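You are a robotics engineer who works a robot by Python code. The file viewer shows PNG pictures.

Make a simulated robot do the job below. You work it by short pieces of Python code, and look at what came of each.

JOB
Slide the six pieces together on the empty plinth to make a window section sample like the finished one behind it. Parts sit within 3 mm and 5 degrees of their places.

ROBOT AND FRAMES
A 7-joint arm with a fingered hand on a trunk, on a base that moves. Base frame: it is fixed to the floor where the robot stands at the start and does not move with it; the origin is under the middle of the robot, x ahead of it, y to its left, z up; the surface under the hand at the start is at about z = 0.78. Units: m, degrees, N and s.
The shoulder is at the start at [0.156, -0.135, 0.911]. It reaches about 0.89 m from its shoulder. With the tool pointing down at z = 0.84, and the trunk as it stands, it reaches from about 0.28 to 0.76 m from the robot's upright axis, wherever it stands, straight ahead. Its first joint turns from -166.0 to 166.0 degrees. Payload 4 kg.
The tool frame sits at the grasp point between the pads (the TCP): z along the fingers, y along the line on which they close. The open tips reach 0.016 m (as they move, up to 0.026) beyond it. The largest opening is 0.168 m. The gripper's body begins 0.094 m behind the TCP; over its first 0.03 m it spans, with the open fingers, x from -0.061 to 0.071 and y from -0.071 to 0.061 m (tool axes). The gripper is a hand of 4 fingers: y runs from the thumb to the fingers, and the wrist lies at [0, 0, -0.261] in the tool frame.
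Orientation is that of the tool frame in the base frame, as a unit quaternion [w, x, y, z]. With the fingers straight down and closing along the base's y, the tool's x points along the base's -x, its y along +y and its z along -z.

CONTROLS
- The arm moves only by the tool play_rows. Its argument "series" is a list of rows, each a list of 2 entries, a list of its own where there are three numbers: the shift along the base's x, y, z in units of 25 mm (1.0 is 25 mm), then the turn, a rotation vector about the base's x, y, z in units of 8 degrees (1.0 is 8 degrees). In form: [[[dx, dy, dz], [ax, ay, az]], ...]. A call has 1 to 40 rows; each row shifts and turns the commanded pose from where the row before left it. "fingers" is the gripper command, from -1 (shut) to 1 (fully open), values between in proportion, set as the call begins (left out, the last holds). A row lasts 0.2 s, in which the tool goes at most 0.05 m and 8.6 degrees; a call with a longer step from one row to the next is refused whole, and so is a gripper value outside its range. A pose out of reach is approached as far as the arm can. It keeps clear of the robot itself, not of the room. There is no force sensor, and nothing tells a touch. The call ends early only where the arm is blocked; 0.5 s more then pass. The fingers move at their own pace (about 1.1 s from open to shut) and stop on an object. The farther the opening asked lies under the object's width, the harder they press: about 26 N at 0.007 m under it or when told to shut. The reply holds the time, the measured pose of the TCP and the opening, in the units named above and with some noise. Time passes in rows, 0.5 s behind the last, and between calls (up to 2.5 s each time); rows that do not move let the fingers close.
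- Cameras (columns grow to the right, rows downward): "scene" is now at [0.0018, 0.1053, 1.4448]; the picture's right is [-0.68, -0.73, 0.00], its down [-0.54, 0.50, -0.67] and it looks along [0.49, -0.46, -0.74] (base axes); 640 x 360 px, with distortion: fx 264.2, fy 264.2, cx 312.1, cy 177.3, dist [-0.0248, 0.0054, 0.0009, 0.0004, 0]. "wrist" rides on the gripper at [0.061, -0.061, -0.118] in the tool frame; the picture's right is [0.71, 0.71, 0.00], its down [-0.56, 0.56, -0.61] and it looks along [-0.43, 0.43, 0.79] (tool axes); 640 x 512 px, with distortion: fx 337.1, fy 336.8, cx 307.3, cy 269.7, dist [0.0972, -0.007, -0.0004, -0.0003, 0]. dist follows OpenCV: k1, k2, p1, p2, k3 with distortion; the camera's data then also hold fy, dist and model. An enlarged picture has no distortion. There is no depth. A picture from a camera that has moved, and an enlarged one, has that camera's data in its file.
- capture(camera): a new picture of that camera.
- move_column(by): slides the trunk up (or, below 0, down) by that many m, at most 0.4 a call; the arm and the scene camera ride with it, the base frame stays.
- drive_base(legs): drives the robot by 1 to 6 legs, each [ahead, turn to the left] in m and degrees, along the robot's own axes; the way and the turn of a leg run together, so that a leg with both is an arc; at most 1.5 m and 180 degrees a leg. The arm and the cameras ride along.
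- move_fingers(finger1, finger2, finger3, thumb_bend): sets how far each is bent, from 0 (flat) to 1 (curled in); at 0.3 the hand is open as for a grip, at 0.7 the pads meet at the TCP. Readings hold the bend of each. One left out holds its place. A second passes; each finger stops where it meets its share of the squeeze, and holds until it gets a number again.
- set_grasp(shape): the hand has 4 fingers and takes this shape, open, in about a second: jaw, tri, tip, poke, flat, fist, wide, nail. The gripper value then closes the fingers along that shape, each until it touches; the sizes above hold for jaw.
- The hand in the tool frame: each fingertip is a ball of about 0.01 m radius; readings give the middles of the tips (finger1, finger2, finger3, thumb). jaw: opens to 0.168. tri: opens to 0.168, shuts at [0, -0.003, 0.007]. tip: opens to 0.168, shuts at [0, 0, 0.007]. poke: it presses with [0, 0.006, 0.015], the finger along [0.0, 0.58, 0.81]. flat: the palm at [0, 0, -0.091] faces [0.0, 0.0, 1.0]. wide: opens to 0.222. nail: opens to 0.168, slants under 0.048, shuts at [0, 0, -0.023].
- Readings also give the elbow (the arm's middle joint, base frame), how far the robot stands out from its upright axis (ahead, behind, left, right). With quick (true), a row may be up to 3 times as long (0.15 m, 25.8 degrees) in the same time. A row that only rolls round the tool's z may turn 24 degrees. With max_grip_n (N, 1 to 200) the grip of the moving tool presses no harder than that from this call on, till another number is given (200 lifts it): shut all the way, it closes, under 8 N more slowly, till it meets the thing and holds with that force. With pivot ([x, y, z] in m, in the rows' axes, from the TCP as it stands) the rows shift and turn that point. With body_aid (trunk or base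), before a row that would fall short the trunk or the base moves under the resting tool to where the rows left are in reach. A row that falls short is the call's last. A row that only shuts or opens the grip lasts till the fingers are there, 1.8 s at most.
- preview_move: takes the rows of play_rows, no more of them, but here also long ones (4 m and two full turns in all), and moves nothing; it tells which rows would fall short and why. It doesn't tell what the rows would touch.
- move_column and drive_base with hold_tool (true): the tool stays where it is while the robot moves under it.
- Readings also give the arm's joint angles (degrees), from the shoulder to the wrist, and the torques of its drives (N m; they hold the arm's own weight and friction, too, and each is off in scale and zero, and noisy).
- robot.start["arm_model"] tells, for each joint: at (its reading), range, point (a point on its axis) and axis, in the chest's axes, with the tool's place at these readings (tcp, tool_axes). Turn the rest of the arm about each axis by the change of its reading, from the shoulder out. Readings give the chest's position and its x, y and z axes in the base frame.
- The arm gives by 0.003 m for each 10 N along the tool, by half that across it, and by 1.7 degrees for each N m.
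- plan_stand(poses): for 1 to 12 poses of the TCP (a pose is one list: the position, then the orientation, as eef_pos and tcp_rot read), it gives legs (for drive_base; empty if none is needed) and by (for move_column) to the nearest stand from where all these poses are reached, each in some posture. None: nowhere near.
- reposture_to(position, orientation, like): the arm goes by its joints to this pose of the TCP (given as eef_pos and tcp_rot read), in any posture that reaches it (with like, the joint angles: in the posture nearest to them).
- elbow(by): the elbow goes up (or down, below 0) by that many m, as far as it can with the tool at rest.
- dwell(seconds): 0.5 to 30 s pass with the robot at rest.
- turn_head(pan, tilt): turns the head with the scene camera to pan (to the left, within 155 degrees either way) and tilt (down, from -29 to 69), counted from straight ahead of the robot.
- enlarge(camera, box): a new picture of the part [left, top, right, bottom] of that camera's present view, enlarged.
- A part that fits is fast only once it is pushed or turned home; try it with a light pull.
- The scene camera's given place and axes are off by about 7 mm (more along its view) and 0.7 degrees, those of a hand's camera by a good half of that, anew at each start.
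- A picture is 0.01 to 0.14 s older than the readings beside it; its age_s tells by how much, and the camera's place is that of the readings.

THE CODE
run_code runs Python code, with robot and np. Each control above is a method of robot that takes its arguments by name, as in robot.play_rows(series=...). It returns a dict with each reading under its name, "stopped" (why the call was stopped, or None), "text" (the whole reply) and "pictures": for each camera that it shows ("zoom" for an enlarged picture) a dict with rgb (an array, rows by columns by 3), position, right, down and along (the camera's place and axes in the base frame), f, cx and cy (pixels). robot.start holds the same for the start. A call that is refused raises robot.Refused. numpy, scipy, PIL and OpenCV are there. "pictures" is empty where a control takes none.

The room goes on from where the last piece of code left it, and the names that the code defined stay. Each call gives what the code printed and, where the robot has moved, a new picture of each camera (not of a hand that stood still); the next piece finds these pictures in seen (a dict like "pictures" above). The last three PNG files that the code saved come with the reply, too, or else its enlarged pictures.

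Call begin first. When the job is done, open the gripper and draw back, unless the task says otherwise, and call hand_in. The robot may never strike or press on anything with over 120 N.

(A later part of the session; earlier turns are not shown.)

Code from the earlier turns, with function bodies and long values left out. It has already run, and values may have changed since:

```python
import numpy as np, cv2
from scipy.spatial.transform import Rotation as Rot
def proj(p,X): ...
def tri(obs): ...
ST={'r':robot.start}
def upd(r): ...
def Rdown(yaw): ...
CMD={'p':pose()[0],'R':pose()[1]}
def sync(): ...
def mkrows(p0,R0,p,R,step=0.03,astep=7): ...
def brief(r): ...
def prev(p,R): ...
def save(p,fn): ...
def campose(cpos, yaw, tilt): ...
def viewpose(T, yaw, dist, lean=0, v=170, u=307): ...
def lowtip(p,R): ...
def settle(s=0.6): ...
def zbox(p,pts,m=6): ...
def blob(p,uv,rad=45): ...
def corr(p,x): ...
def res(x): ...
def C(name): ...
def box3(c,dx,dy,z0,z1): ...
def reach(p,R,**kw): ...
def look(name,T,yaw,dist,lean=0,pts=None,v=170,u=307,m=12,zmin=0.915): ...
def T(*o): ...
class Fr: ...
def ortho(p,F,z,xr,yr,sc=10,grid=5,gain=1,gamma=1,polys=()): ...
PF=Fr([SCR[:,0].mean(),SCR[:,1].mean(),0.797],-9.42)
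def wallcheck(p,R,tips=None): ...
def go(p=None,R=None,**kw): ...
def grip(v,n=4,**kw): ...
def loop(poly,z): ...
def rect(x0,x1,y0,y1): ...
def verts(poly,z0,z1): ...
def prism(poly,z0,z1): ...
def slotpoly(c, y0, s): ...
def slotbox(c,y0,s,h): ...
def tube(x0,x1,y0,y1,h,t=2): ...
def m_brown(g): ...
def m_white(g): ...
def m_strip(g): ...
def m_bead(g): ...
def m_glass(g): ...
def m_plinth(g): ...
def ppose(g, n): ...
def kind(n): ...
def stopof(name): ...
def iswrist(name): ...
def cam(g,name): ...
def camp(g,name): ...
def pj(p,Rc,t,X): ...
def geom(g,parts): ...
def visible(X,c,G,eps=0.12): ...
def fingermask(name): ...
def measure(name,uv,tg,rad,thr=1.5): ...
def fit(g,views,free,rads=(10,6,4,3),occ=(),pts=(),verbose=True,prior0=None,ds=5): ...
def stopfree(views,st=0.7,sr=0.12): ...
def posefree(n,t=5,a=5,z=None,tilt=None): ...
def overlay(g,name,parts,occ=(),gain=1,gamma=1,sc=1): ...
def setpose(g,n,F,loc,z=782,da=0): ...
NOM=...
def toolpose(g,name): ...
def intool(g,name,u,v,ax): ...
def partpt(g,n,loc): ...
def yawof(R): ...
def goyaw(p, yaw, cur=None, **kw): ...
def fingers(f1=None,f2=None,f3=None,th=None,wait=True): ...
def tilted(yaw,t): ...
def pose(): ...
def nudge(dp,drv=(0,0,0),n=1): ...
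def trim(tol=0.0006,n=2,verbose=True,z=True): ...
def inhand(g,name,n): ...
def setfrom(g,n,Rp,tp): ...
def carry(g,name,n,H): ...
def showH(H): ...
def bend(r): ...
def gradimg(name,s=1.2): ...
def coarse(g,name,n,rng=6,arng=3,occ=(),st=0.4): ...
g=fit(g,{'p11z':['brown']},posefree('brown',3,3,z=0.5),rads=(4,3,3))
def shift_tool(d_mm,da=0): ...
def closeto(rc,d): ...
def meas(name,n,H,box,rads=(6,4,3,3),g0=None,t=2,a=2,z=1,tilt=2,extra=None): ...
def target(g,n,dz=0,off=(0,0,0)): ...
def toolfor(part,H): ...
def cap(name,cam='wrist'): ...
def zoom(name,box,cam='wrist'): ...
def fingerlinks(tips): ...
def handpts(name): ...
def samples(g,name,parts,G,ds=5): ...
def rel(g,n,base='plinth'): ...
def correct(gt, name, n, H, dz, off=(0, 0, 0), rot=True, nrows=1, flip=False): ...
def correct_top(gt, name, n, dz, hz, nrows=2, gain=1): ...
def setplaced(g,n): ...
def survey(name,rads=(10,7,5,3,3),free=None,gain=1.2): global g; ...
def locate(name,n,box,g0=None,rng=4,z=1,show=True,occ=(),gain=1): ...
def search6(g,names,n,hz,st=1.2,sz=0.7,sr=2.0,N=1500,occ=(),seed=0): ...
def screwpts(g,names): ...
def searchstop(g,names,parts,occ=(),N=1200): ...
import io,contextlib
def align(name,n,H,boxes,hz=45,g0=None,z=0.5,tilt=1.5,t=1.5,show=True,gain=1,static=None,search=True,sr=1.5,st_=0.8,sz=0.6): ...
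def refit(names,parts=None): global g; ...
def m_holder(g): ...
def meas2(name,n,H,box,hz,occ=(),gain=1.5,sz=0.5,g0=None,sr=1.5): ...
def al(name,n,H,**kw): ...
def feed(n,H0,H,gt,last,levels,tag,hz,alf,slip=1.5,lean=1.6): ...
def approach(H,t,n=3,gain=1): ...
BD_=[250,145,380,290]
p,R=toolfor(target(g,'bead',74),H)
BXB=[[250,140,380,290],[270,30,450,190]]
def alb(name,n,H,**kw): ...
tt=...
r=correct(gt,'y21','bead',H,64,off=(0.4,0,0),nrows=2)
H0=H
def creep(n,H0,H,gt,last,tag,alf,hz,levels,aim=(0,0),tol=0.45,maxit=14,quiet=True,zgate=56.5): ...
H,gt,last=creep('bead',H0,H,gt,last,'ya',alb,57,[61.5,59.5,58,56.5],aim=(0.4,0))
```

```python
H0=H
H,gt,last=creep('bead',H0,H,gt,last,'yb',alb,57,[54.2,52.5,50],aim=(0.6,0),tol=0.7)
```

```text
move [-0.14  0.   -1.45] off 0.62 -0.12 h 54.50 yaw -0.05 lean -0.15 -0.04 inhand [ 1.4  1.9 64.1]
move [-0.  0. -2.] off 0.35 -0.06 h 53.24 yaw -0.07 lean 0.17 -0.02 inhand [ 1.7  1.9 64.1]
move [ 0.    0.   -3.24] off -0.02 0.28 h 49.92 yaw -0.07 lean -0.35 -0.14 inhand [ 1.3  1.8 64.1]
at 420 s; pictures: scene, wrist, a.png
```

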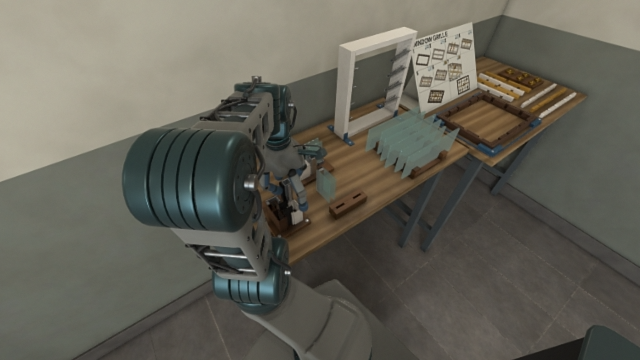

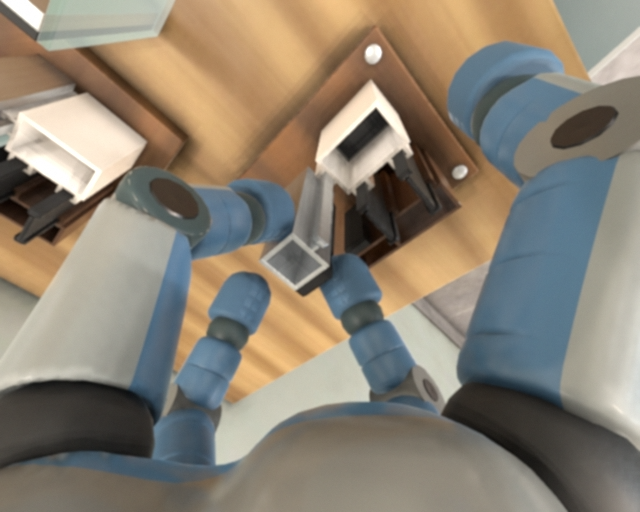

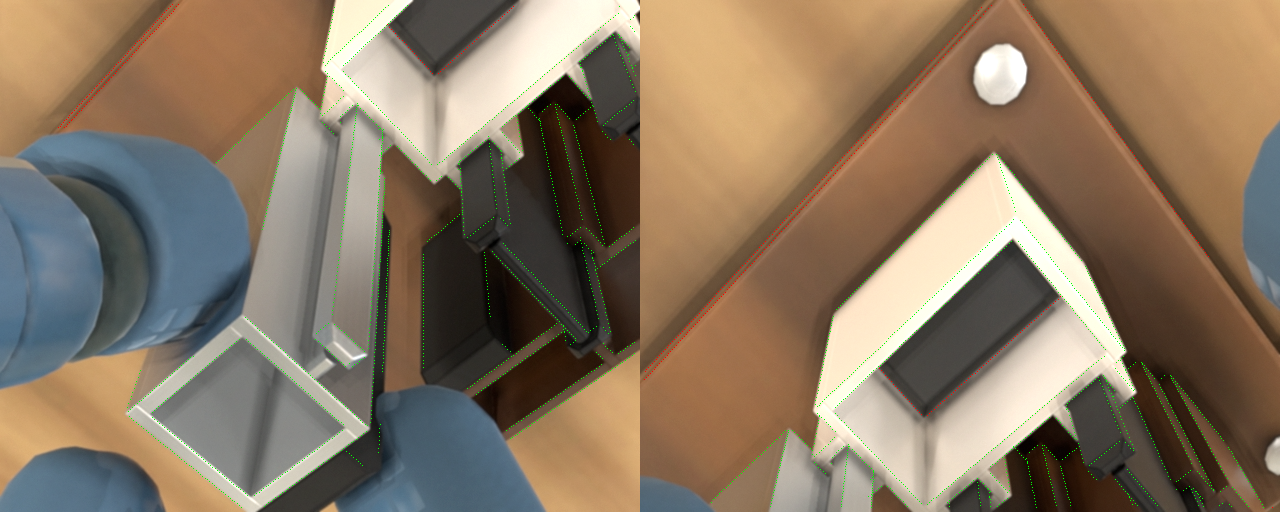

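```python
alb57=lambda name,n,H,**kw: alb(name,n,H,**{'hz':57,**kw})
H,gt,last=feed('bead',H0,H,gt,last,[43,36,28,20,13,6],'yc',57,alb57)
```

```text
move [ 0.   -0.   -6.92] off 0.32 -0.05 h 42.59 yaw -0.10 lean 0.08 -0.16 inhand [ 1.7  1.8 64.1] [-15.0, 63.6, -13.3, 129.3]
move [-0.    0.   -6.59] off 0.15 -0.63 h 34.90 yaw -0.02 lean 0.20 -0.08 inhand [ 1.9  1.8 64.2] [-14.9, 63.6, -12.7, 130.3]
move [-0.16  0.53 -6.9 ] off 0.25 0.67 h 29.41 yaw 0.13 lean -0.14 -0.00 inhand [ 1.6  1.5 64.2] [-15.1, 63.6, -12.4, 131.2]
move [-0.15 -0.45 -9.41] off -0.17 0.16 h 18.62 yaw 0.02 lean -0.17 -0.25 inhand [ 1.6  1.8 64.1] [-14.9, 63.6, -11.5, 132.6]
move [ 0.    0.   -5.62] off -0.02 -0.89 h 14.38 yaw -0.16 lean -0.36 -0.01 inhand [ 1.5  1.8 64.1] [-14.7, 63.6, -10.9, 133.1]
move [ 0.36  0.58 -8.38] off -0.46 -0.76 h 0.82 yaw -0.26 lean -0.02 1.08 inhand [ 2.6  0.9 67.7] [-14.7, 63.4, -10.0, 134.2]
STOP
at 430 s; pictures: scene, wrist, a.png
```

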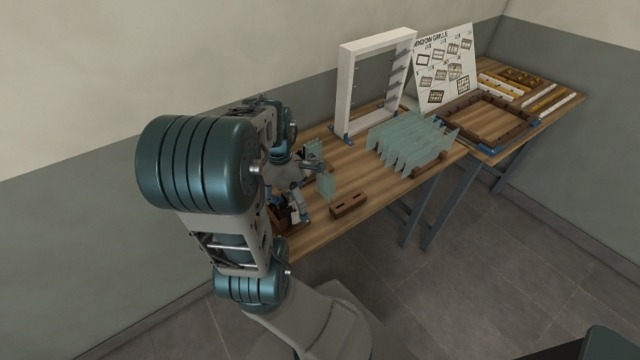

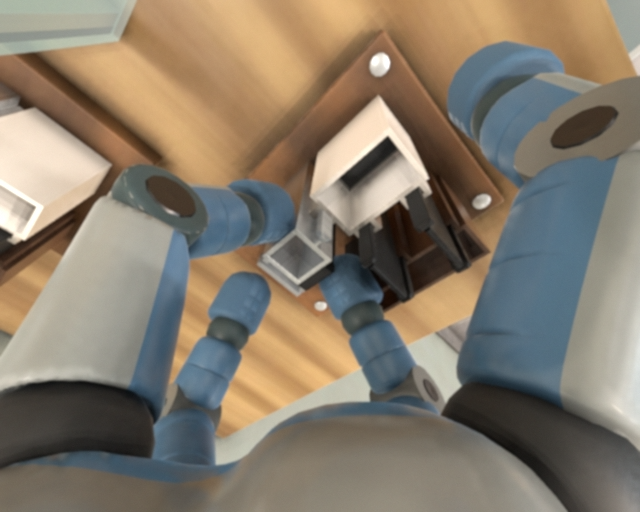

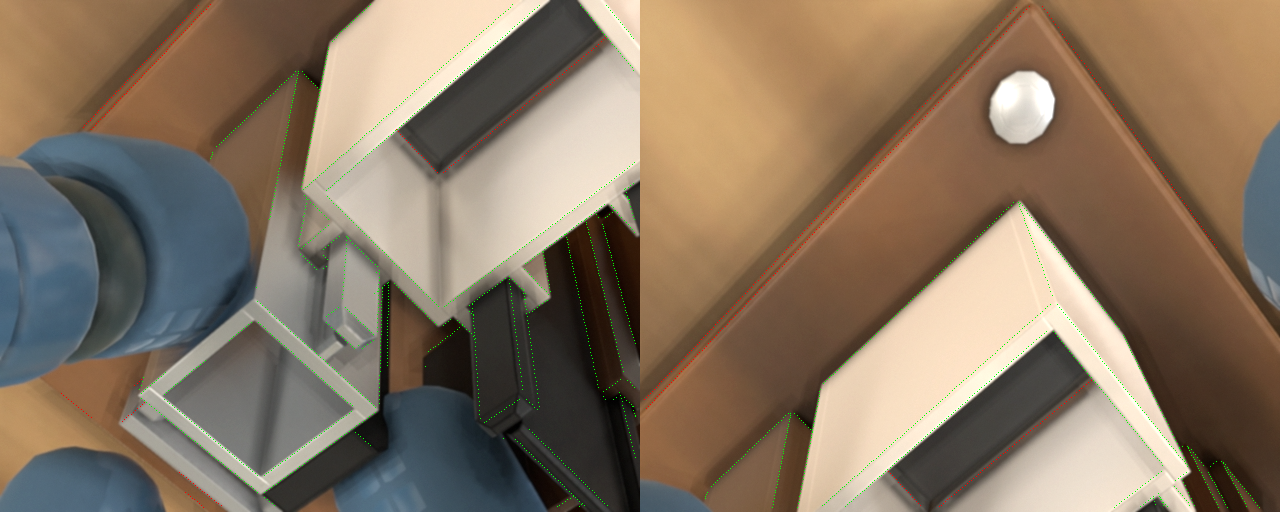

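```python
print(ST['r']['fingertips'],ST['r']['joint torques'])
fingers(f2=bend(26.5),th=bend(28)); fingers(th=bend(36))
go(CMD['p']+[0,0,0.012],step=0.004); fingers(f2=bend(32)); go(CMD['p']+[0,0,0.03],step=0.008); go([0.39,-0.14,0.96],Rdown(-9)); settle()
setplaced(g,'bead'); fingers(0.36,0.38,0.38,0.38); gt=survey('r5')
```

```text
[[0.0813, -0.0005, 0.0057], [0.0003, 0.0237, 0.0066], [-0.0372, 0.0006, 0.0073], [-0.0005, -0.0184, 0.0066]] [-0.14, 0.13, -5.48, -5.82, -0.02, -0.11, 0.0]
bend [0.36, 0.62, 0.57, 0.6] tips [[81.3, -0.5, 5.7], [0.1, 25.8, 6.5], [-37.2, 0.6, 7.3], [-0.9, -29.3, 5.4]] None
bend [0.36, 0.62, 0.57, 0.57] tips [[81.3, -0.5, 5.7], [0.1, 25.8, 6.5], [-37.2, 0.6, 7.3], [0.1, -37.6, 6.5]] None
t 434.0 pos [ 0.3938 -0.1658  0.8765] err mm [ 1.1 -0.3  0.3] rot err [0. 0. 0.] w 0.0735 stop None
bend [0.36, 0.59, 0.57, 0.57] tips [[81.3, -0.5, 5.7], [-0.4, 32.4, 7.4], [-37.2, 0.6, 7.3], [0.1, -37.6, 6.5]] None
t 436.7 pos [ 0.3928 -0.166   0.9066] err mm [ 0.1 -0.5  0.4] rot err [0. 0. 0.] w 0.0735 stop None
t 437.6 pos [ 0.3891 -0.1397  0.9616] err mm [-0.9  0.3  1.6] rot err [ 0.1  0.1 -0.2] w 0.0735 stop None
bend [0.36, 0.38, 0.38, 0.38] tips [[81.3, -0.5, 5.7], [-0.4, 76.2, 7.2], [-76.1, -0.5, 7.1], [0.2, -75.2, 6.8]] None
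n 2720 med|r| 0.34 brown.x=-34.11(0.17) brown.y=26.79(0.34) brown.a=0.59(0.15) brown.z=-0.53(0.47) brown.rx=-0.39(0.33) brown.ry=-0.05(0.21) white.x=-34.41(0.12) white.y=-23.70(0.11) white.a=-1.00(0.16) white.z=-0.04(0.48) white.rx=0.02(0.14) white.ry=0.02(0.15) strip2.x=-22.05(0.26) strip2.y=3.20(0.48) strip2.a=0.07(0.56) strip2.z=0.19(0.90) strip2.rx=0.07(0.35) strip2.ry=0.13(0.21) strip1.x=-46.10(0.26) strip1.y=2.77(0.51) strip1.a=-0.17(0.39) strip1.z=0.11(0.94) strip1.rx=-0.17(0.35) strip1.ry=0.01(0.21) bead.x=1.88(0.36) bead.y=-27.10(0.15) bead.a=-1.39(0.34) bead.z=0.18(0.64) bead.rx=0.43(0.16) bead.ry=-0.18(0.29)
stop corr [ 1.3   0.74 -0.72  0.11 -0.01  0.03]
at 441 s; pictures: scene, wrist, a.png
```

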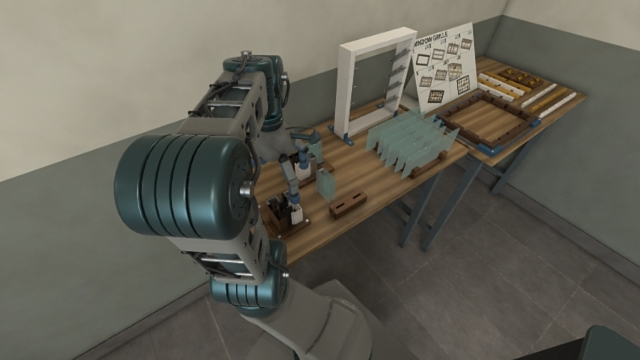

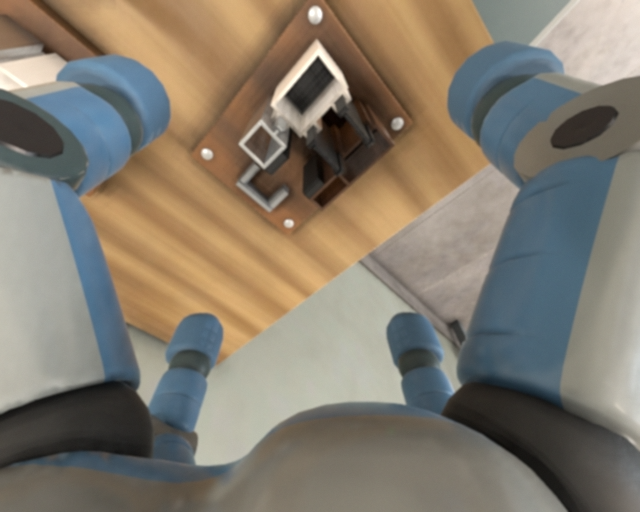

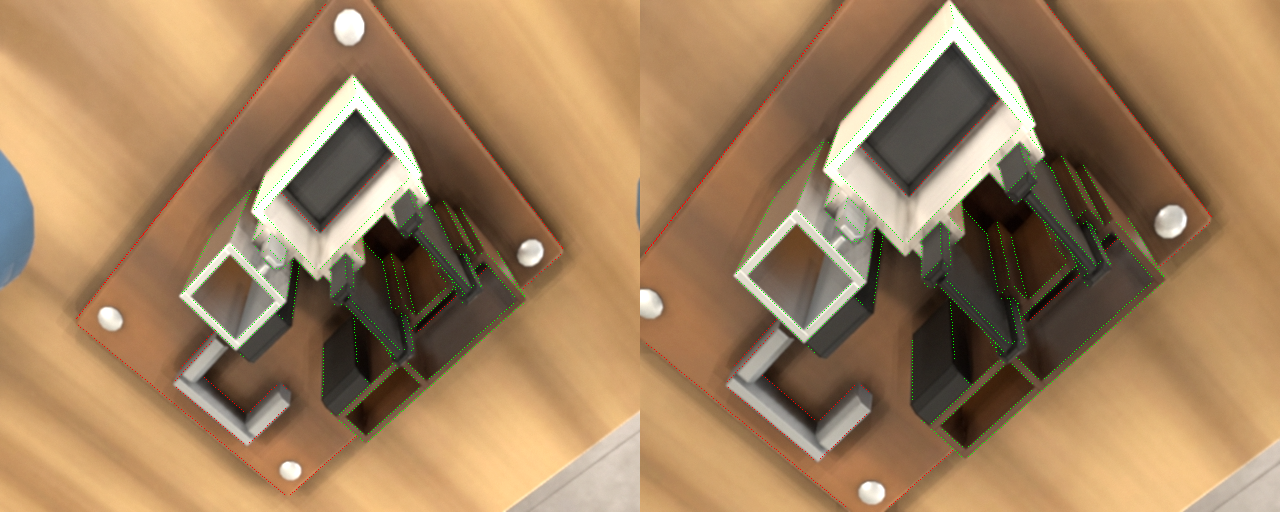

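```python
refit(['r5'])
fingers(f1=0.36,f3=bend(46),f2=bend(34),th=bend(34))
g['glass.z']=781.3
pg=partpt(g,'glass',(-5.5,0,83+7))/1000; print(pg)
go([0.37,-0.24,0.965],Rdown(g['glass.a']-180)); CMD['yaw']=g['glass.a']-180; go(pg+[0,0,0.07]); go(pg+[0,0,0.04],step=0.012); settle(); trim(n=1); print(ST['r']['joint angles'])
BG=[210,90,410,290]
H,gt=locate('k1','glass',BG,z=0.7)
```

```text
pts [[0, -2], [0, -1], [0, 0], [-1, -1], [-1, -2], [-1, 0]]
n 2795 med|r| 0.38 brown.x=-34.18(0.08) brown.y=26.99(0.09) brown.a=0.61(0.13) white.x=-34.40(0.09) white.y=-23.70(0.08) white.a=-1.00(0.16) strip2.x=-21.90(0.14) strip2.y=3.20(0.18) strip2.a=0.22(0.54) strip1.x=-46.08(0.11) strip1.y=3.07(0.17) strip1.a=-0.16(0.38) bead.x=1.69(0.12) bead.y=-27.49(0.10) bead.a=-1.47(0.34)
bend [0.36, 0.58, 0.52, 0.58] tips [[81.3, -0.5, 5.7], [0.1, 35.0, 7.1], [-47.0, -0.5, 6.4], [0.0, -35.1, 7.1]] None
[ 0.3696 -0.291   0.8713]
t 444.3 pos [ 0.3692 -0.2397  0.9653] err mm [-0.8  0.3  0.3] rot err [0.1 0.3 0.1] w 0.073 stop None
t 445.2 pos [ 0.3682 -0.2903  0.9412] err mm [-1.4  0.7 -0.1] rot err [0.1 0.3 0.2] w 0.073 stop None
t 446.2 pos [ 0.3702 -0.2915  0.9104] err mm [ 0.6 -0.5 -0.9] rot err [0.1 0.3 0.2] w 0.073 stop None
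t 447.9 pos [ 0.3711 -0.2911  0.9133] err mm [ 1.5 -0.1  2. ] rot err [-0.  -0.5 -0.2] w 0.073 stop None
[1.3, 62.6, 1.6, 111.5, -1.0, 66.9, -145.3]
coarse glass 3.12 0.0 [-1.2 -0. ]
n 425 med|r| 0.49 glass.x=363.20(0.09) glass.y=-290.12(0.11) glass.a=172.56(0.11) glass.z=780.52(0.32)
in hand: t [  6.26  -2.58 130.54] z axis [-0.33  0.16] x axis yaw -0.31
at 448 s; pictures: scene, wrist, a.png
```

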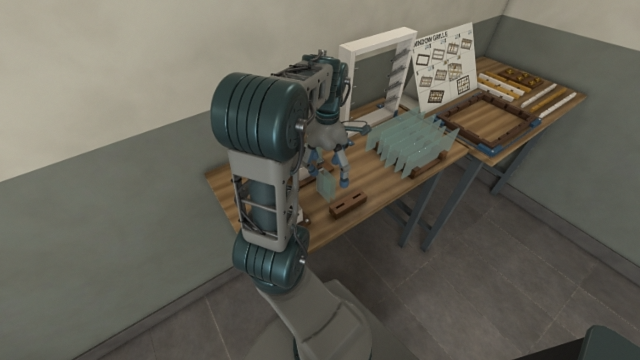

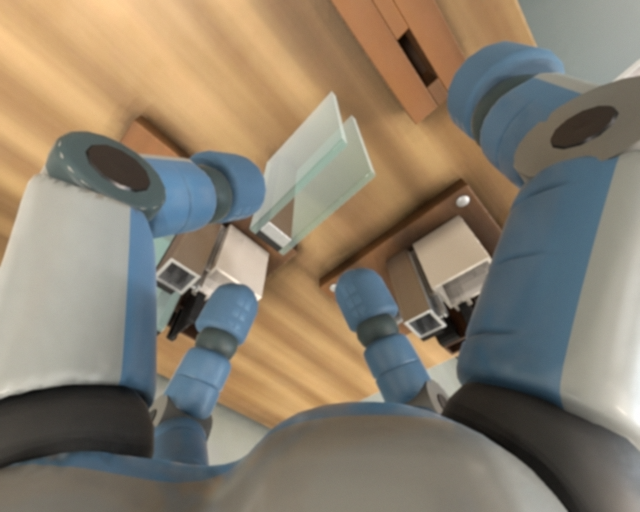

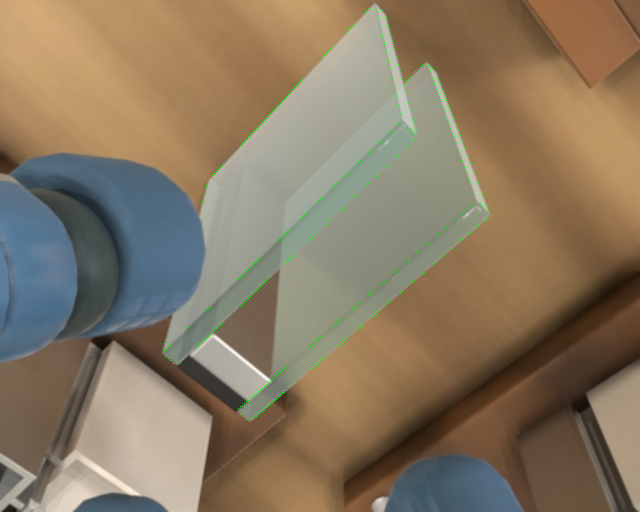

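```python
approach(H,(5.5,0,105),gain=0.8); BG=[215,105,435,305]; H,gt=locate('k2','glass',BG,z=0.7)
approach(H,(5.5,0,90),gain=0.7); H,gt=locate('k3','glass',BG,z=1)
```

```text
coarse glass 3.06 0.0 [ 0.4 -1.2]
n 464 med|r| 0.30 glass.x=364.42(0.08) glass.y=-291.76(0.09) glass.a=172.52(0.10) glass.z=781.86(0.24)
in hand: t [  5.49  -1.15 106.35] z axis [-0.31  0.13] x axis yaw -0.18
coarse glass 3.03 0.0 [0.8 0.4]
n 493 med|r| 0.27 glass.x=365.21(0.07) glass.y=-289.72(0.08) glass.a=172.60(0.09) glass.z=780.64(0.19)
in hand: t [ 4.46  1.38 89.86] z axis [-0.43  0.08] x axis yaw -0.24
at 451 s; pictures: scene, wrist, a.png
```

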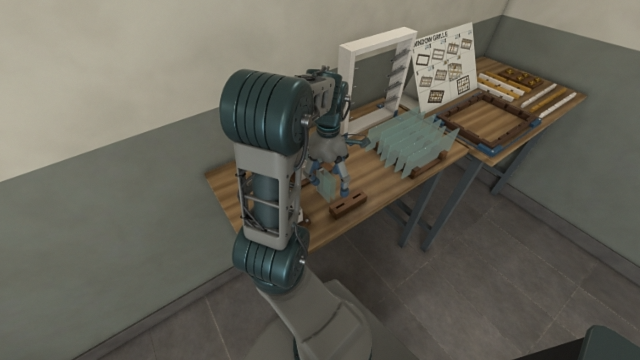

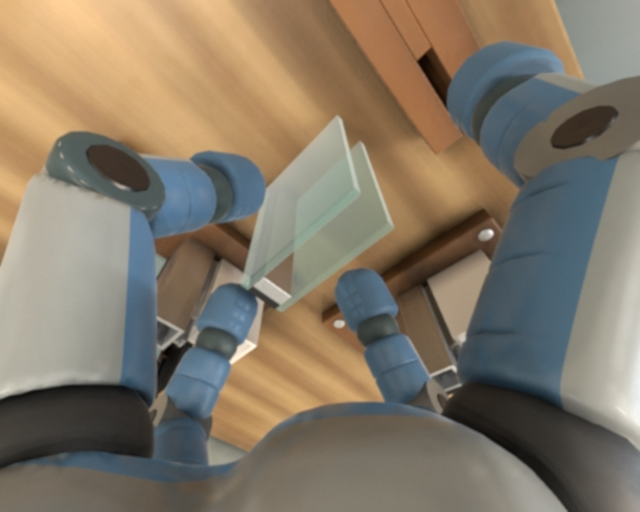

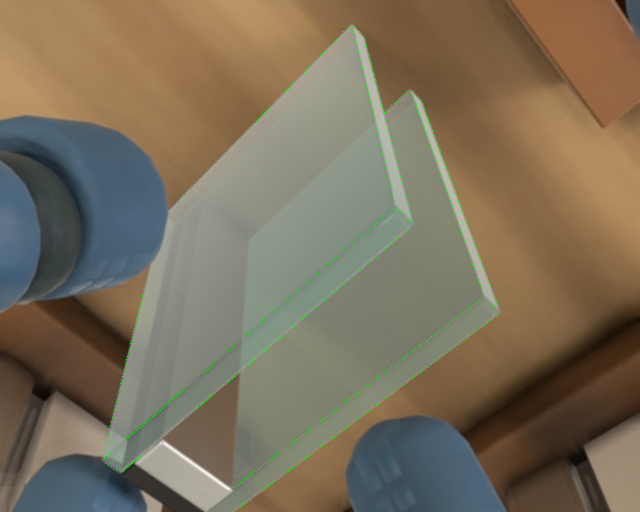

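```python
rc=dict(f2=21.7+H[1][1],th=21.7-H[1][1]); print(rc)
closeto(rc,3.5); closeto(rc,0); closeto(rc,dict(f2=-4.8,th=-3.0))
H,gt=meas2('k4','glass',H,BG,83,gain=1)
go(CMD['p']+[0,0,0.006],step=0.002); settle(1)
H,gt=meas2('k5','glass',H,BG,83,gain=1,sr=2,sz=1.2); print(ST['r']['fingertips'])
settle(4)
H,gt=meas2('k6','glass',H,BG,83,gain=1,sr=2,sz=1.2); print(ST['r']['fingertips'])
```

```text
{'f2': np.float64(23.0756854166673), 'th': np.float64(20.324314583332697)}
bend [0.36, 0.62, 0.52, 0.63] tips [[81.3, -0.5, 5.7], [0.0, 26.4, 6.6], [-47.0, -0.5, 6.4], [0.2, -24.3, 7.8]] None
bend [0.36, 0.63, 0.52, 0.65] tips [[81.3, -0.5, 5.7], [0.1, 25.4, 6.4], [-47.0, -0.5, 6.4], [0.2, -20.1, 7.0]] None
bend [0.36, 0.65, 0.52, 0.66] tips [[81.3, -0.5, 5.7], [-0.5, 19.0, 7.8], [-47.0, -0.5, 6.4], [0.3, -19.4, 6.7]] None
search 2.919 [-0.43 -1.63  0.56  0.99 -0.25 -0.04]
n 467 med|r| 0.39 glass.x=365.23(0.11) glass.y=-289.94(0.10) glass.a=172.55(0.10) glass.z=781.21(0.27) glass.rx=-0.81(0.07) glass.ry=0.15(0.08)
in hand: t [ 4.39  0.91 89.63] z axis [-0.28 -0.69] x axis yaw -0.18
  grip point in tool [ 3.98 -0.09  6.64]
t 456.9 pos [ 0.3692 -0.2946  0.8762] err mm [ 1.5 -0.1 -2.2] rot err [0. 0. 0.] w 0.0675 stop None
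search 2.912 [-0.21 -0.24  0.38 -0.24  0.84  0.01]
n 465 med|r| 0.41 glass.x=363.59(0.11) glass.y=-291.15(0.10) glass.a=172.55(0.10) glass.z=786.76(0.27) glass.rx=-0.36(0.07) glass.ry=-0.86(0.09)
in hand: t [ 5.62  0.09 89.74] z axis [-1.1  -0.18] x axis yaw -0.15
  grip point in tool [ 4.02 -0.17  6.75]
[[0.0813, -0.0005, 0.0057], [-0.0005, 0.019, 0.0078], [-0.047, -0.0005, 0.0064], [0.0003, -0.0194, 0.0067]]
search 2.941 [-0.13 -0.12  0.41  0.23  0.04  0.11]
n 476 med|r| 0.41 glass.x=363.59(0.11) glass.y=-291.14(0.10) glass.a=172.55(0.10) glass.z=786.74(0.27) glass.rx=-0.36(0.07) glass.ry=-0.87(0.09)
in hand: t [ 5.62  0.1  89.77] z axis [-1.11 -0.17] x axis yaw -0.15
  grip point in tool [ 4.01 -0.15  6.78]
[[0.0813, -0.0005, 0.0057], [-0.0005, 0.019, 0.0078], [-0.047, -0.0005, 0.0064], [0.0003, -0.0194, 0.0067]]
at 462 s; pictures: scene, wrist, a.png
```

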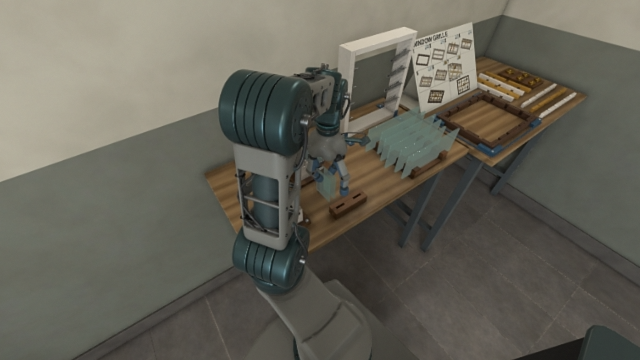

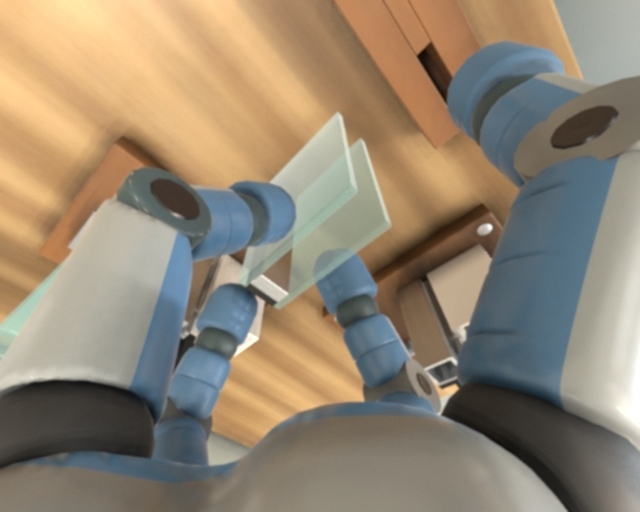

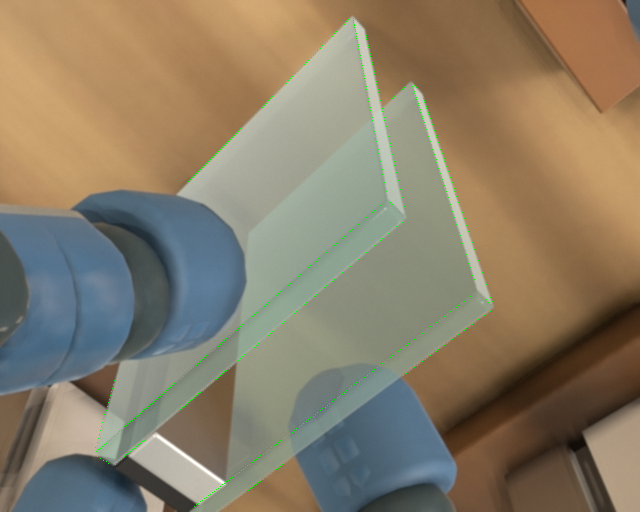

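```python
CMD['yaw']=yawof(CMD['R']); print(CMD['yaw'])
go(CMD['p']+[-0.004,-0.004,0.004],step=0.003)
goyaw(CMD['p'],-97,astep=3.5); settle(0.5)
H,gt=meas2('k7','glass',H,BG,83,gain=1,sr=2,sz=1.2)
fingers(f3=0.27)
H,gt=meas2('k8','glass',H,BG,83,gain=1,sr=2,sz=1.2); print(ST['r']['fingertips'])
```

```text
-7.681092385672815
t 462.9 pos [ 0.3647 -0.297   0.881 ] err mm [ 1.   1.5 -1.4] rot err [-0.  -0.1 -0. ] w 0.0675 stop None
t 468.7 pos [ 0.3638 -0.2965  0.8813] err mm [ 0.1  2.  -1.1] rot err [0.2 0.2 0.2] w 0.0675 stop None
search 2.756 [-0.12  0.04  0.14  0.08 -0.28  0.1 ]
n 459 med|r| 0.44 glass.x=365.09(0.10) glass.y=-289.98(0.11) glass.a=83.44(0.11) glass.z=792.36(0.30) glass.rx=0.13(0.07) glass.ry=-1.34(0.09)
in hand: t [ 5.7   0.07 89.75] z axis [-1.14 -0.23] x axis yaw -0.16
  grip point in tool [ 4.04 -0.26  6.77]
bend [0.36, 0.64, 0.4, 0.67] tips [[81.3, -0.5, 5.7], [0.0, 20.9, 8.8], [-73.3, -0.2, 8.3], [0.4, -17.1, 6.4]] None
search 2.764 [ 1.87 -0.24 -0.49  1.84  3.03  0.04]
n 480 med|r| 0.41 glass.x=362.46(0.09) glass.y=-287.70(0.10) glass.a=83.39(0.11) glass.z=791.78(0.25) glass.rx=3.55(0.08) glass.ry=-2.73(0.09)
in hand: t [ 7.66 -2.83 90.37] z axis [-2.54  3.2 ] x axis yaw -0.01
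  grip point in tool [3.99 1.81 7.58]
[[0.0813, -0.0005, 0.0057], [0.0, 0.0209, 0.0088], [-0.0733, -0.0002, 0.0083], [0.0004, -0.0171, 0.0064]]
at 471 s; pictures: scene, wrist, a.png
```

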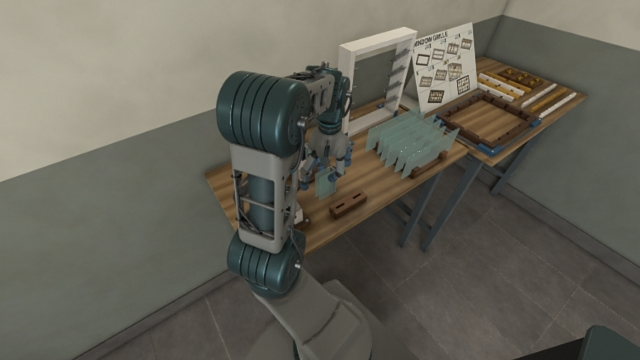

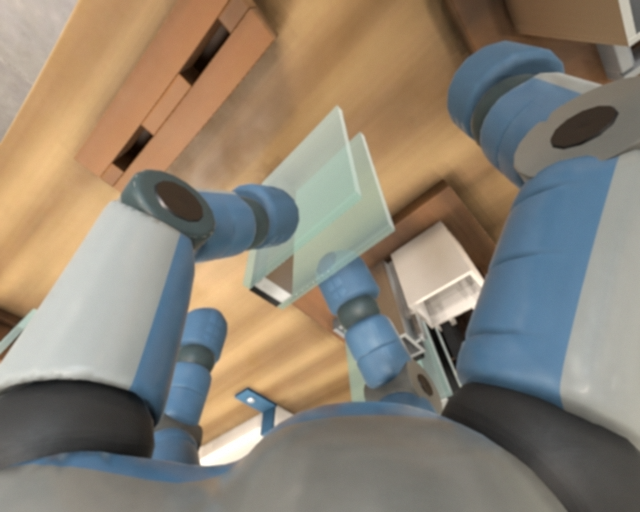

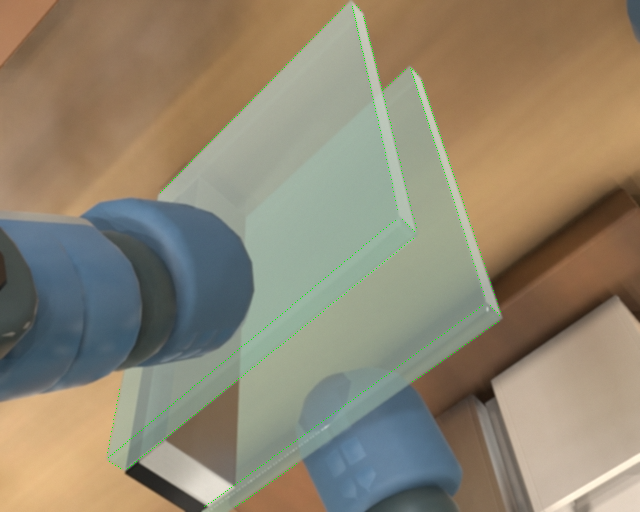

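```python
def place_on_table(gt,name,n,H,h):
    t0,R0=toolpose(gt,name); Rp,tp=ppose(gt,n); Rt=Rot.from_euler('z',gt[n+'.a'],degrees=True).as_matrix()
    top=tp+Rp@[0,0,83]
    p1,R1=toolfor((Rt,np.r_[top[:2],781.3+h]),H); rv=np.degrees(Rot.from_matrix(R1@R0.T).as_rotvec()); dp=p1-t0/1000
    print('move',np.round(dp*1000,2),np.round(rv,2)); nudge(dp,rv,n=4); settle(0.6); sync()
place_on_table(gt,'k8','glass',H,5)
H,gt=meas2('k9','glass',H,BG,83,gain=1,sr=2,sz=1.2)
nudge([0,0,(780.6-gt['glass.z'])/1000],n=4); settle(0.6); sync()
H,gt=meas2('k10','glass',H,BG,83,gain=1,sr=2,sz=1.2); print(ST['r']['fingertips'])
```

```text
move [-0.43  0.41 -5.17] [-3.12 -3.21 -0.  ]
search 2.733 [ 0.16 -0.05  0.02  0.75  0.16  0.19]
n 492 med|r| 0.39 glass.x=367.43(0.10) glass.y=-291.81(0.11) glass.a=83.12(0.10) glass.z=785.94(0.24) glass.rx=-0.08(0.07) glass.ry=-0.57(0.09)
in hand: t [ 8.52 -3.03 90.53] z axis [-3.17  3.46] x axis yaw 0.09
  grip point in tool [3.94 1.98 7.81]
search 2.814 [ 0.1   0.08  0.62 -0.46 -0.09  0.28]
n 498 med|r| 0.37 glass.x=366.28(0.10) glass.y=-293.36(0.11) glass.a=83.12(0.10) glass.z=781.49(0.24) glass.rx=-0.27(0.07) glass.ry=0.04(0.08)
in hand: t [ 7.82 -2.77 90.21] z axis [-2.62  3.35] x axis yaw -0.01
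  grip point in tool [4.03 2.08 7.44]
[[0.0813, -0.0005, 0.0057], [0.0, 0.0209, 0.0088], [-0.0733, -0.0002, 0.0083], [0.0004, -0.0171, 0.0064]]
at 475 s; pictures: scene, wrist, a.png
```

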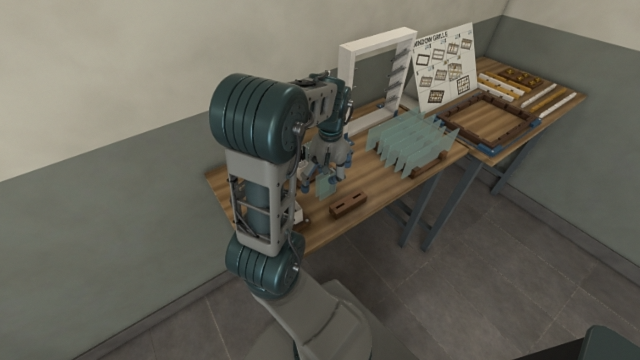

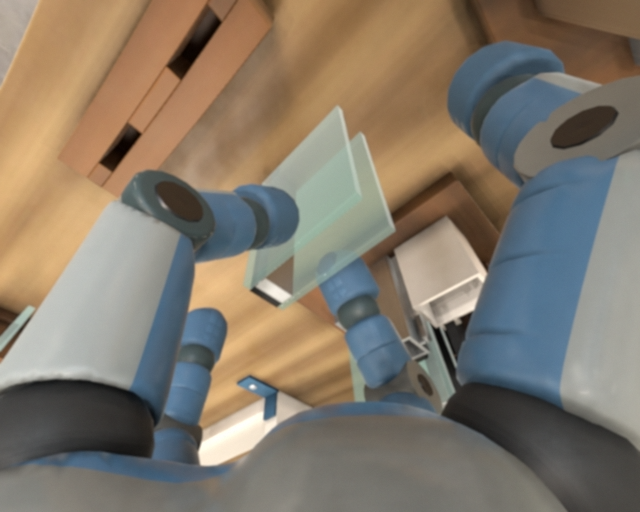

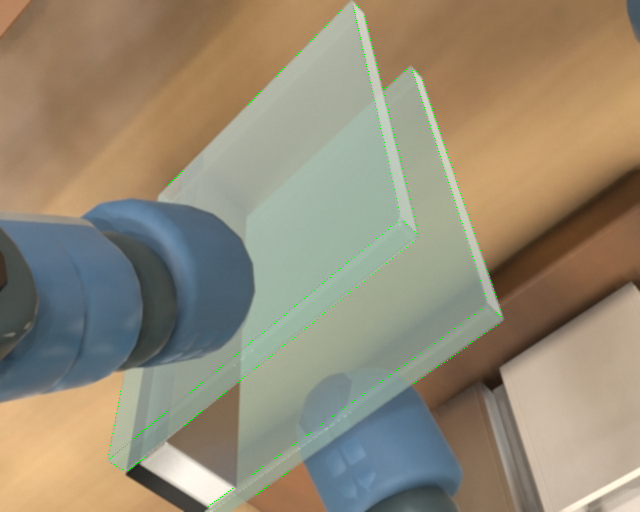

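```python
fingers(f2=bend(24),th=bend(20)); fingers(f2=bend(29),th=bend(25)); fingers(f2=bend(35),th=bend(35),f3=0.27)
g.update({k:v for k,v in gt.items() if k.startswith('glass.')}); g['glass.rx']=g['glass.ry']=0; g['glass.z']=781.3
pg=partpt(g,'glass',(-6.5,0,83+7))/1000
go(pg+[0,0,0.014],Rdown(g['glass.a']-180),step=0.005,astep=2); CMD['yaw']=g['glass.a']-180; settle(0.6)
H,gt=locate('k11','glass',BG,z=0.7)
approach(H,(6.5,0,96),gain=0.6); H,gt=locate('k12','glass',BG,z=0.7)
approach(H,(6.5,0,89.7),gain=0.6); H,gt=locate('k13','glass',BG,z=0.7)
```

```text
bend [0.36, 0.63, 0.27, 0.65] tips [[81.3, -0.5, 5.7], [0.7, 24.0, 7.5], [-97.3, 0.0, 4.7], [0.6, -20.0, 6.3]] None
bend [0.36, 0.6, 0.27, 0.62] tips [[81.3, -0.5, 5.7], [-0.2, 29.5, 7.2], [-97.3, 0.0, 4.7], [-0.4, -25.7, 5.6]] None
bend [0.36, 0.57, 0.27, 0.57] tips [[81.3, -0.5, 5.7], [0.2, 36.9, 6.8], [-97.3, 0.0, 4.7], [0.0, -36.6, 7.3]] None
t 481.5 pos [ 0.3664 -0.299   0.8837] err mm [ 0.9  0.8 -1.6] rot err [ 0.   0.2 -0. ] w 0.0737 stop None
coarse glass 2.92 0.0 [-0.8 -0. ]
n 467 med|r| 0.37 glass.x=365.67(0.09) glass.y=-293.69(0.08) glass.a=83.16(0.10) glass.z=781.23(0.22)
in hand: t [  3.88  -0.4  101.6 ] z axis [-0.01 -0.14] x axis yaw -0.13
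coarse glass 2.91 0.0 [-0.   0.4]
n 479 med|r| 0.30 glass.x=366.45(0.08) glass.y=-292.97(0.07) glass.a=83.11(0.10) glass.z=781.66(0.20)
in hand: t [ 5.57 -0.27 97.47] z axis [ 0.09 -0.15] x axis yaw -0.07
coarse glass 2.95 0.0 [-0.4 -0.8]
n 475 med|r| 0.25 glass.x=366.10(0.08) glass.y=-294.20(0.06) glass.a=83.14(0.09) glass.z=781.00(0.17)
in hand: t [ 6.32  0.17 87.8 ] z axis [ 0.02 -0.15] x axis yaw -0.07
at 486 s; pictures: scene, wrist, a.png
```

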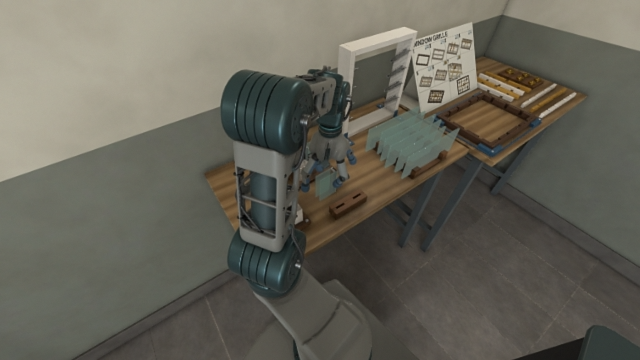

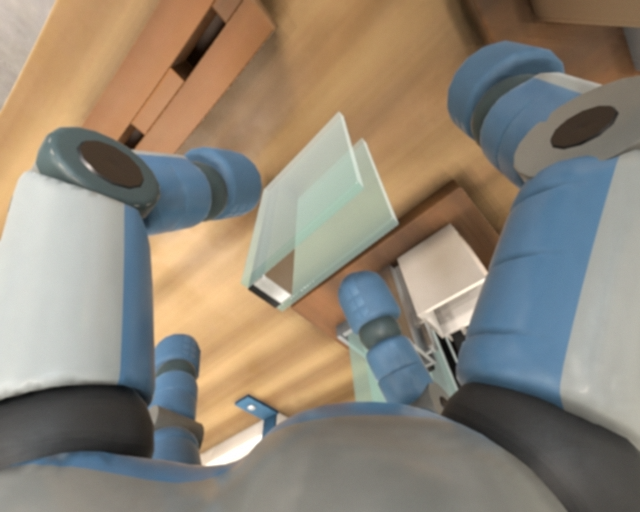

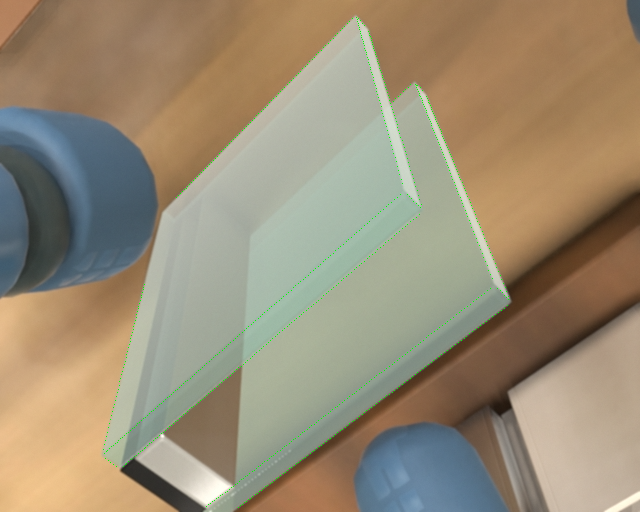

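```python
nudge([0,0,0.0028]); settle(0.6); sync(); H,gt=locate('k14','glass',BG,z=0.7)
rc=dict(f2=21.7+H[1][1],th=21.7-H[1][1]); print(rc)
closeto(rc,3.5); closeto(rc,0); closeto(rc,dict(f2=-4.6,th=-3.0))
H,gt=meas2('k15','glass',H,BG,83,gain=1)
go(CMD['p']+[0,0,0.007],step=0.002); settle(3)
H,gt=meas2('k16','glass',H,BG,83,gain=1,sr=2,sz=1.2); print(ST['r']['fingertips'])
```

```text
coarse glass 2.96 0.0 [-0.8 -0. ]
n 482 med|r| 0.39 glass.x=365.58(0.08) glass.y=-293.42(0.07) glass.a=83.12(0.10) glass.z=781.20(0.19)
in hand: t [ 5.61 -0.45 90.67] z axis [-0.09 -0.19] x axis yaw -0.16
{'f2': np.float64(21.247252926056564), 'th': np.float64(22.152747073943434)}
bend [0.36, 0.62, 0.27, 0.62] tips [[81.3, -0.5, 5.7], [0.2, 26.0, 6.9], [-97.3, 0.0, 4.7], [0.2, -26.5, 7.1]] None
bend [0.36, 0.64, 0.27, 0.64] tips [[81.3, -0.5, 5.7], [-0.1, 23.2, 6.7], [-97.3, 0.0, 4.7], [0.0, -22.2, 7.3]] None
bend [0.36, 0.66, 0.27, 0.64] tips [[81.3, -0.5, 5.7], [-0.5, 17.8, 8.0], [-97.3, 0.0, 4.7], [-0.1, -20.8, 6.0]] None
search 2.752 [-0.73  0.17  0.01 -0.14 -0.21  0.04]
n 458 med|r| 0.38 glass.x=364.81(0.09) glass.y=-293.44(0.10) glass.a=83.08(0.11) glass.z=781.10(0.26) glass.rx=0.05(0.07) glass.ry=0.14(0.08)
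in hand: t [ 5.47 -1.3  90.38] z axis [ 0.06 -0.11] x axis yaw -0.12
  grip point in tool [ 5.55 -1.47  7.38]
t 492.5 pos [ 0.3657 -0.2998  0.88  ] err mm [-0.3 -0.4  0.1] rot err [-0.  -0.  -0.1] w 0.0683 stop None
search 2.743 [-0.35  0.23  0.77  0.79  0.25  0.04]
n 457 med|r| 0.41 glass.x=363.55(0.10) glass.y=-292.75(0.10) glass.a=83.08(0.11) glass.z=790.43(0.30) glass.rx=0.58(0.08) glass.ry=-0.64(0.08)
in hand: t [ 6.63 -2.44 89.69] z axis [-0.63  0.45] x axis yaw -0.05
  grip point in tool [ 5.72 -1.79  6.7 ]
[[0.0813, -0.0005, 0.0057], [-0.0005, 0.0178, 0.008], [-0.0973, 0.0, 0.0047], [-0.0001, -0.0208, 0.006]]
at 496 s; pictures: scene, wrist, a.png
```

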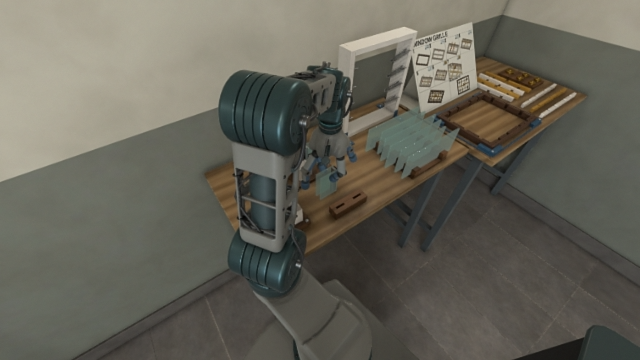

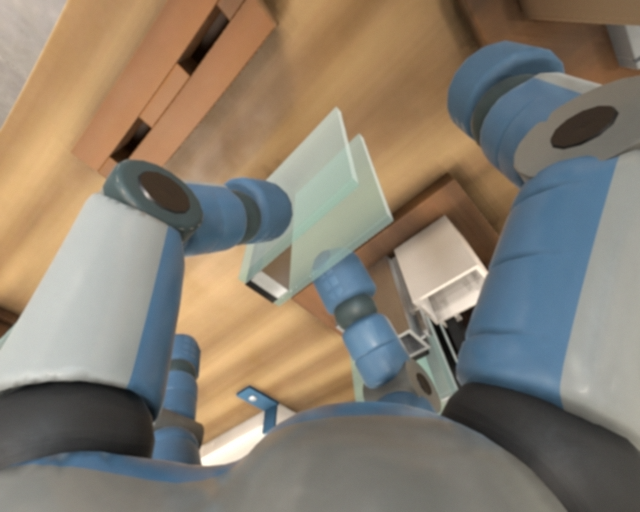

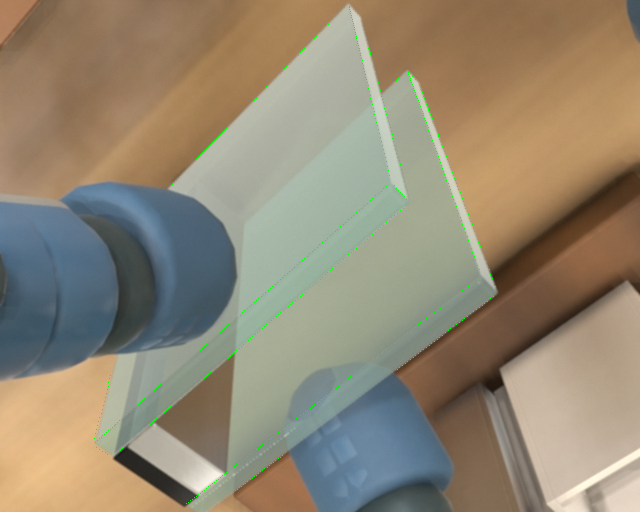

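```python
go(CMD['p']+[0,0,0.02],step=0.005); go([CMD['p'][0],CMD['p'][1],0.988],step=0.012)
p,R=toolfor(target(g,'glass',95),H); print(p,yawof(R))
CMD['yaw']=-97
goyaw([p[0],p[1],0.988],-189,astep=3.5,step=0.01)
go(p,R,step=0.005,astep=1); settle(1); brief(ST['r']); print(ST['r']['joint angles'],ST['r']['fingertips'])
H,gt=meas2('k17','glass',H,BG,83,gain=1,sr=2,sz=1.2); H0=H
```

```text
t 496.8 pos [ 0.3662 -0.3003  0.899 ] err mm [ 0.2 -0.9 -0.9] rot err [0. 0. 0.] w 0.0683 stop None
t 498.8 pos [ 0.3651 -0.3001  0.9885] err mm [-0.9 -0.7  0.5] rot err [-0.1 -0.1 -0.1] w 0.0683 stop None
[ 0.4132 -0.1412  0.9803] 170.94246105320593
t 505.4 pos [ 0.4144 -0.1415  0.9885] err mm [ 1.2 -0.3  0.5] rot err [-0.3 -0.3  0.1] w 0.0683 stop None
t 506.2 pos [ 0.4145 -0.1415  0.9819] err mm [ 1.3 -0.3  1.6] rot err [ 0.  -0.1  0.2] w 0.0683 stop None
t 507.2 pos [ 0.4144 -0.1416  0.982 ] err mm [ 1.2 -0.4  1.7] rot err [ 0.  -0.1  0.2] w 0.0683 stop None
[-24.8, 69.5, -6.4, 106.3, 3.5, 80.3, 50.7] [[0.0813, -0.0005, 0.0057], [-0.0005, 0.0178, 0.008], [-0.0973, 0.0, 0.0047], [-0.0001, -0.0208, 0.006]]
search 2.819 [ 0.1  -0.08 -0.09 -0.26 -0.5   0.19]
n 458 med|r| 0.43 glass.x=420.26(0.11) glass.y=-139.86(0.10) glass.a=-8.86(0.10) glass.z=892.44(0.30) glass.rx=0.31(0.08) glass.ry=-0.82(0.09)
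in hand: t [ 7.51 -2.6  90.09] z axis [-1.25  0.74] x axis yaw -0.12
  grip point in tool [ 5.69 -1.53  7.11]
at 507 s; pictures: scene, wrist, a.png
```

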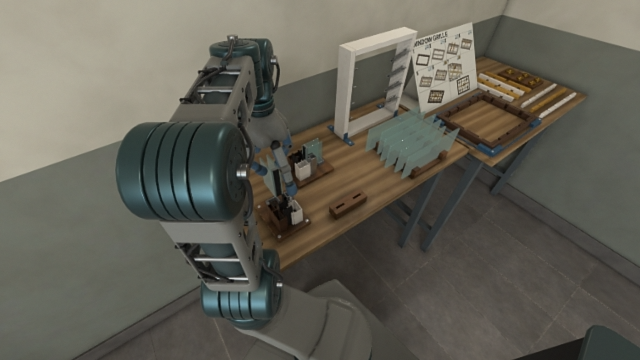

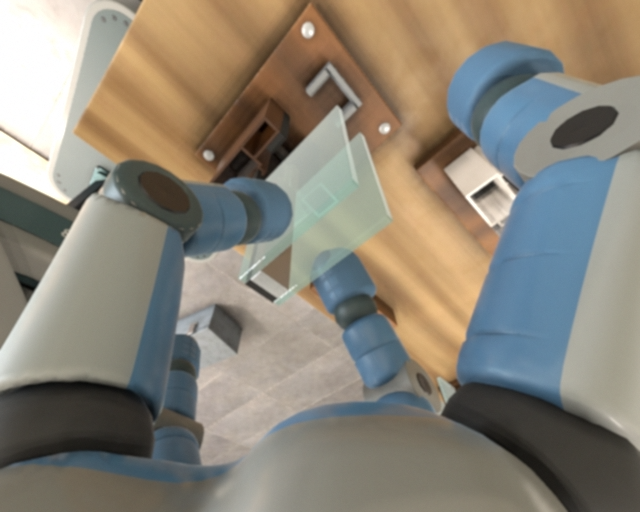

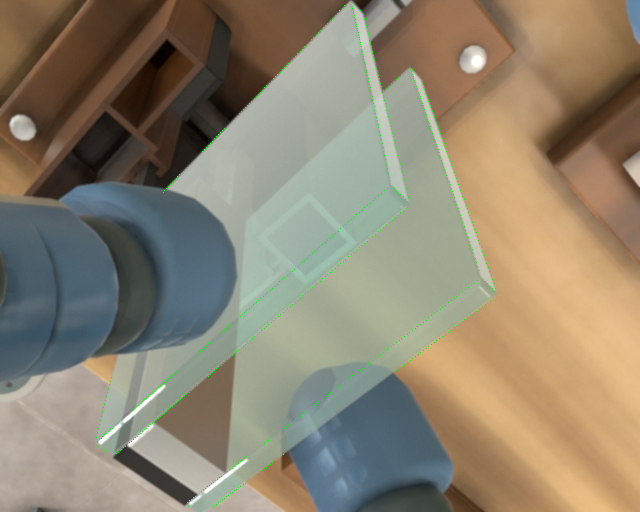

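```python
NOM['glass']=(23.05,3.5,0)
BXG=[[225,100,415,310],[190,5,410,181]]
def alg(name,n,H,**kw):
    k=dict(hz=83,sr=0.8,st_=0.4,sz=0.4,z=0.3,tilt=0.7,t=1,gain=1.1); k.update(kw); return align(name,n,H,BXG,**k)
H,gt=alg('k18','glass',H0)
r=correct(gt,'k18','glass',H,84,nrows=4); H,gt=alg('k19','glass',H); H0=H
r=correct(gt,'k19','glass',H,77,rot=False,nrows=3); H,gt=alg('k20','glass',H); H0=H; last='k20'
```

```text
search 3.003 [ 0.02  0.03 -0.2  -0.27  0.08  0.03]
pts [[0, 1], [-1, 0], [-1, 0], [-1, 0], [-1, 0]]
n 1981 med|r| 0.41 glass.x=420.06(0.15) glass.y=-139.41(0.10) glass.a=-8.88(0.09) glass.z=891.10(0.24) glass.rx=0.20(0.08) glass.ry=-0.82(0.10)
in hand: t [ 7.49 -2.53 90.39] z axis [-1.29  0.79] x axis yaw -0.04
stop corr [-0.04  1.18 -1.24 -0.16  0.05  0.06]
>> glass off target x,y: 0.93 1.12  height 95.56  yaw 0.13  lean -0.82 -0.20
move mm [  0.24  -0.84 -11.47] deg [-0.07  0.84 -0.13]
search 2.993 [-0.08 -0.1  -0.15 -0.12 -0.68  0.03]
pts [[0, 0], [-1, 0], [-1, 0], [-1, 0], [-1, 0]]
n 2009 med|r| 0.43 glass.x=419.27(0.14) glass.y=-140.23(0.09) glass.a=-8.96(0.09) glass.z=877.17(0.24) glass.rx=-0.18(0.07) glass.ry=-0.70(0.10)
in hand: t [ 8.41 -2.53 90.49] z axis [-1.92  0.85] x axis yaw 0.01
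stop corr [ 0.38  1.29 -0.89 -0.23 -0.01 -0.02]
>> glass off target x,y: 0.28 0.19  height 81.63  yaw 0.05  lean -0.70 0.18
move mm [-0.31 -0.14 -4.63] deg [0. 0. 0.]
search 3.002 [ 0.07  0.15  0.13 -0.26  0.41  0.16]
pts [[-1, 1], [-1, 0], [-1, 1], [-1, 0], [-1, 0]]
n 1995 med|r| 0.42 glass.x=418.93(0.13) glass.y=-140.14(0.09) glass.a=-8.92(0.09) glass.z=873.24(0.24) glass.rx=-0.22(0.07) glass.ry=-0.43(0.10)
in hand: t [ 7.91 -2.55 90.38] z axis [-1.57  0.8 ] x axis yaw -0.02
stop corr [-0.4   0.24 -1.24 -0.27  0.06 -0.03]
>> glass off target x,y: -0.07 0.23  height 77.70  yaw 0.09  lean -0.43 0.22
at 510 s; pictures: scene, wrist, a.png
```

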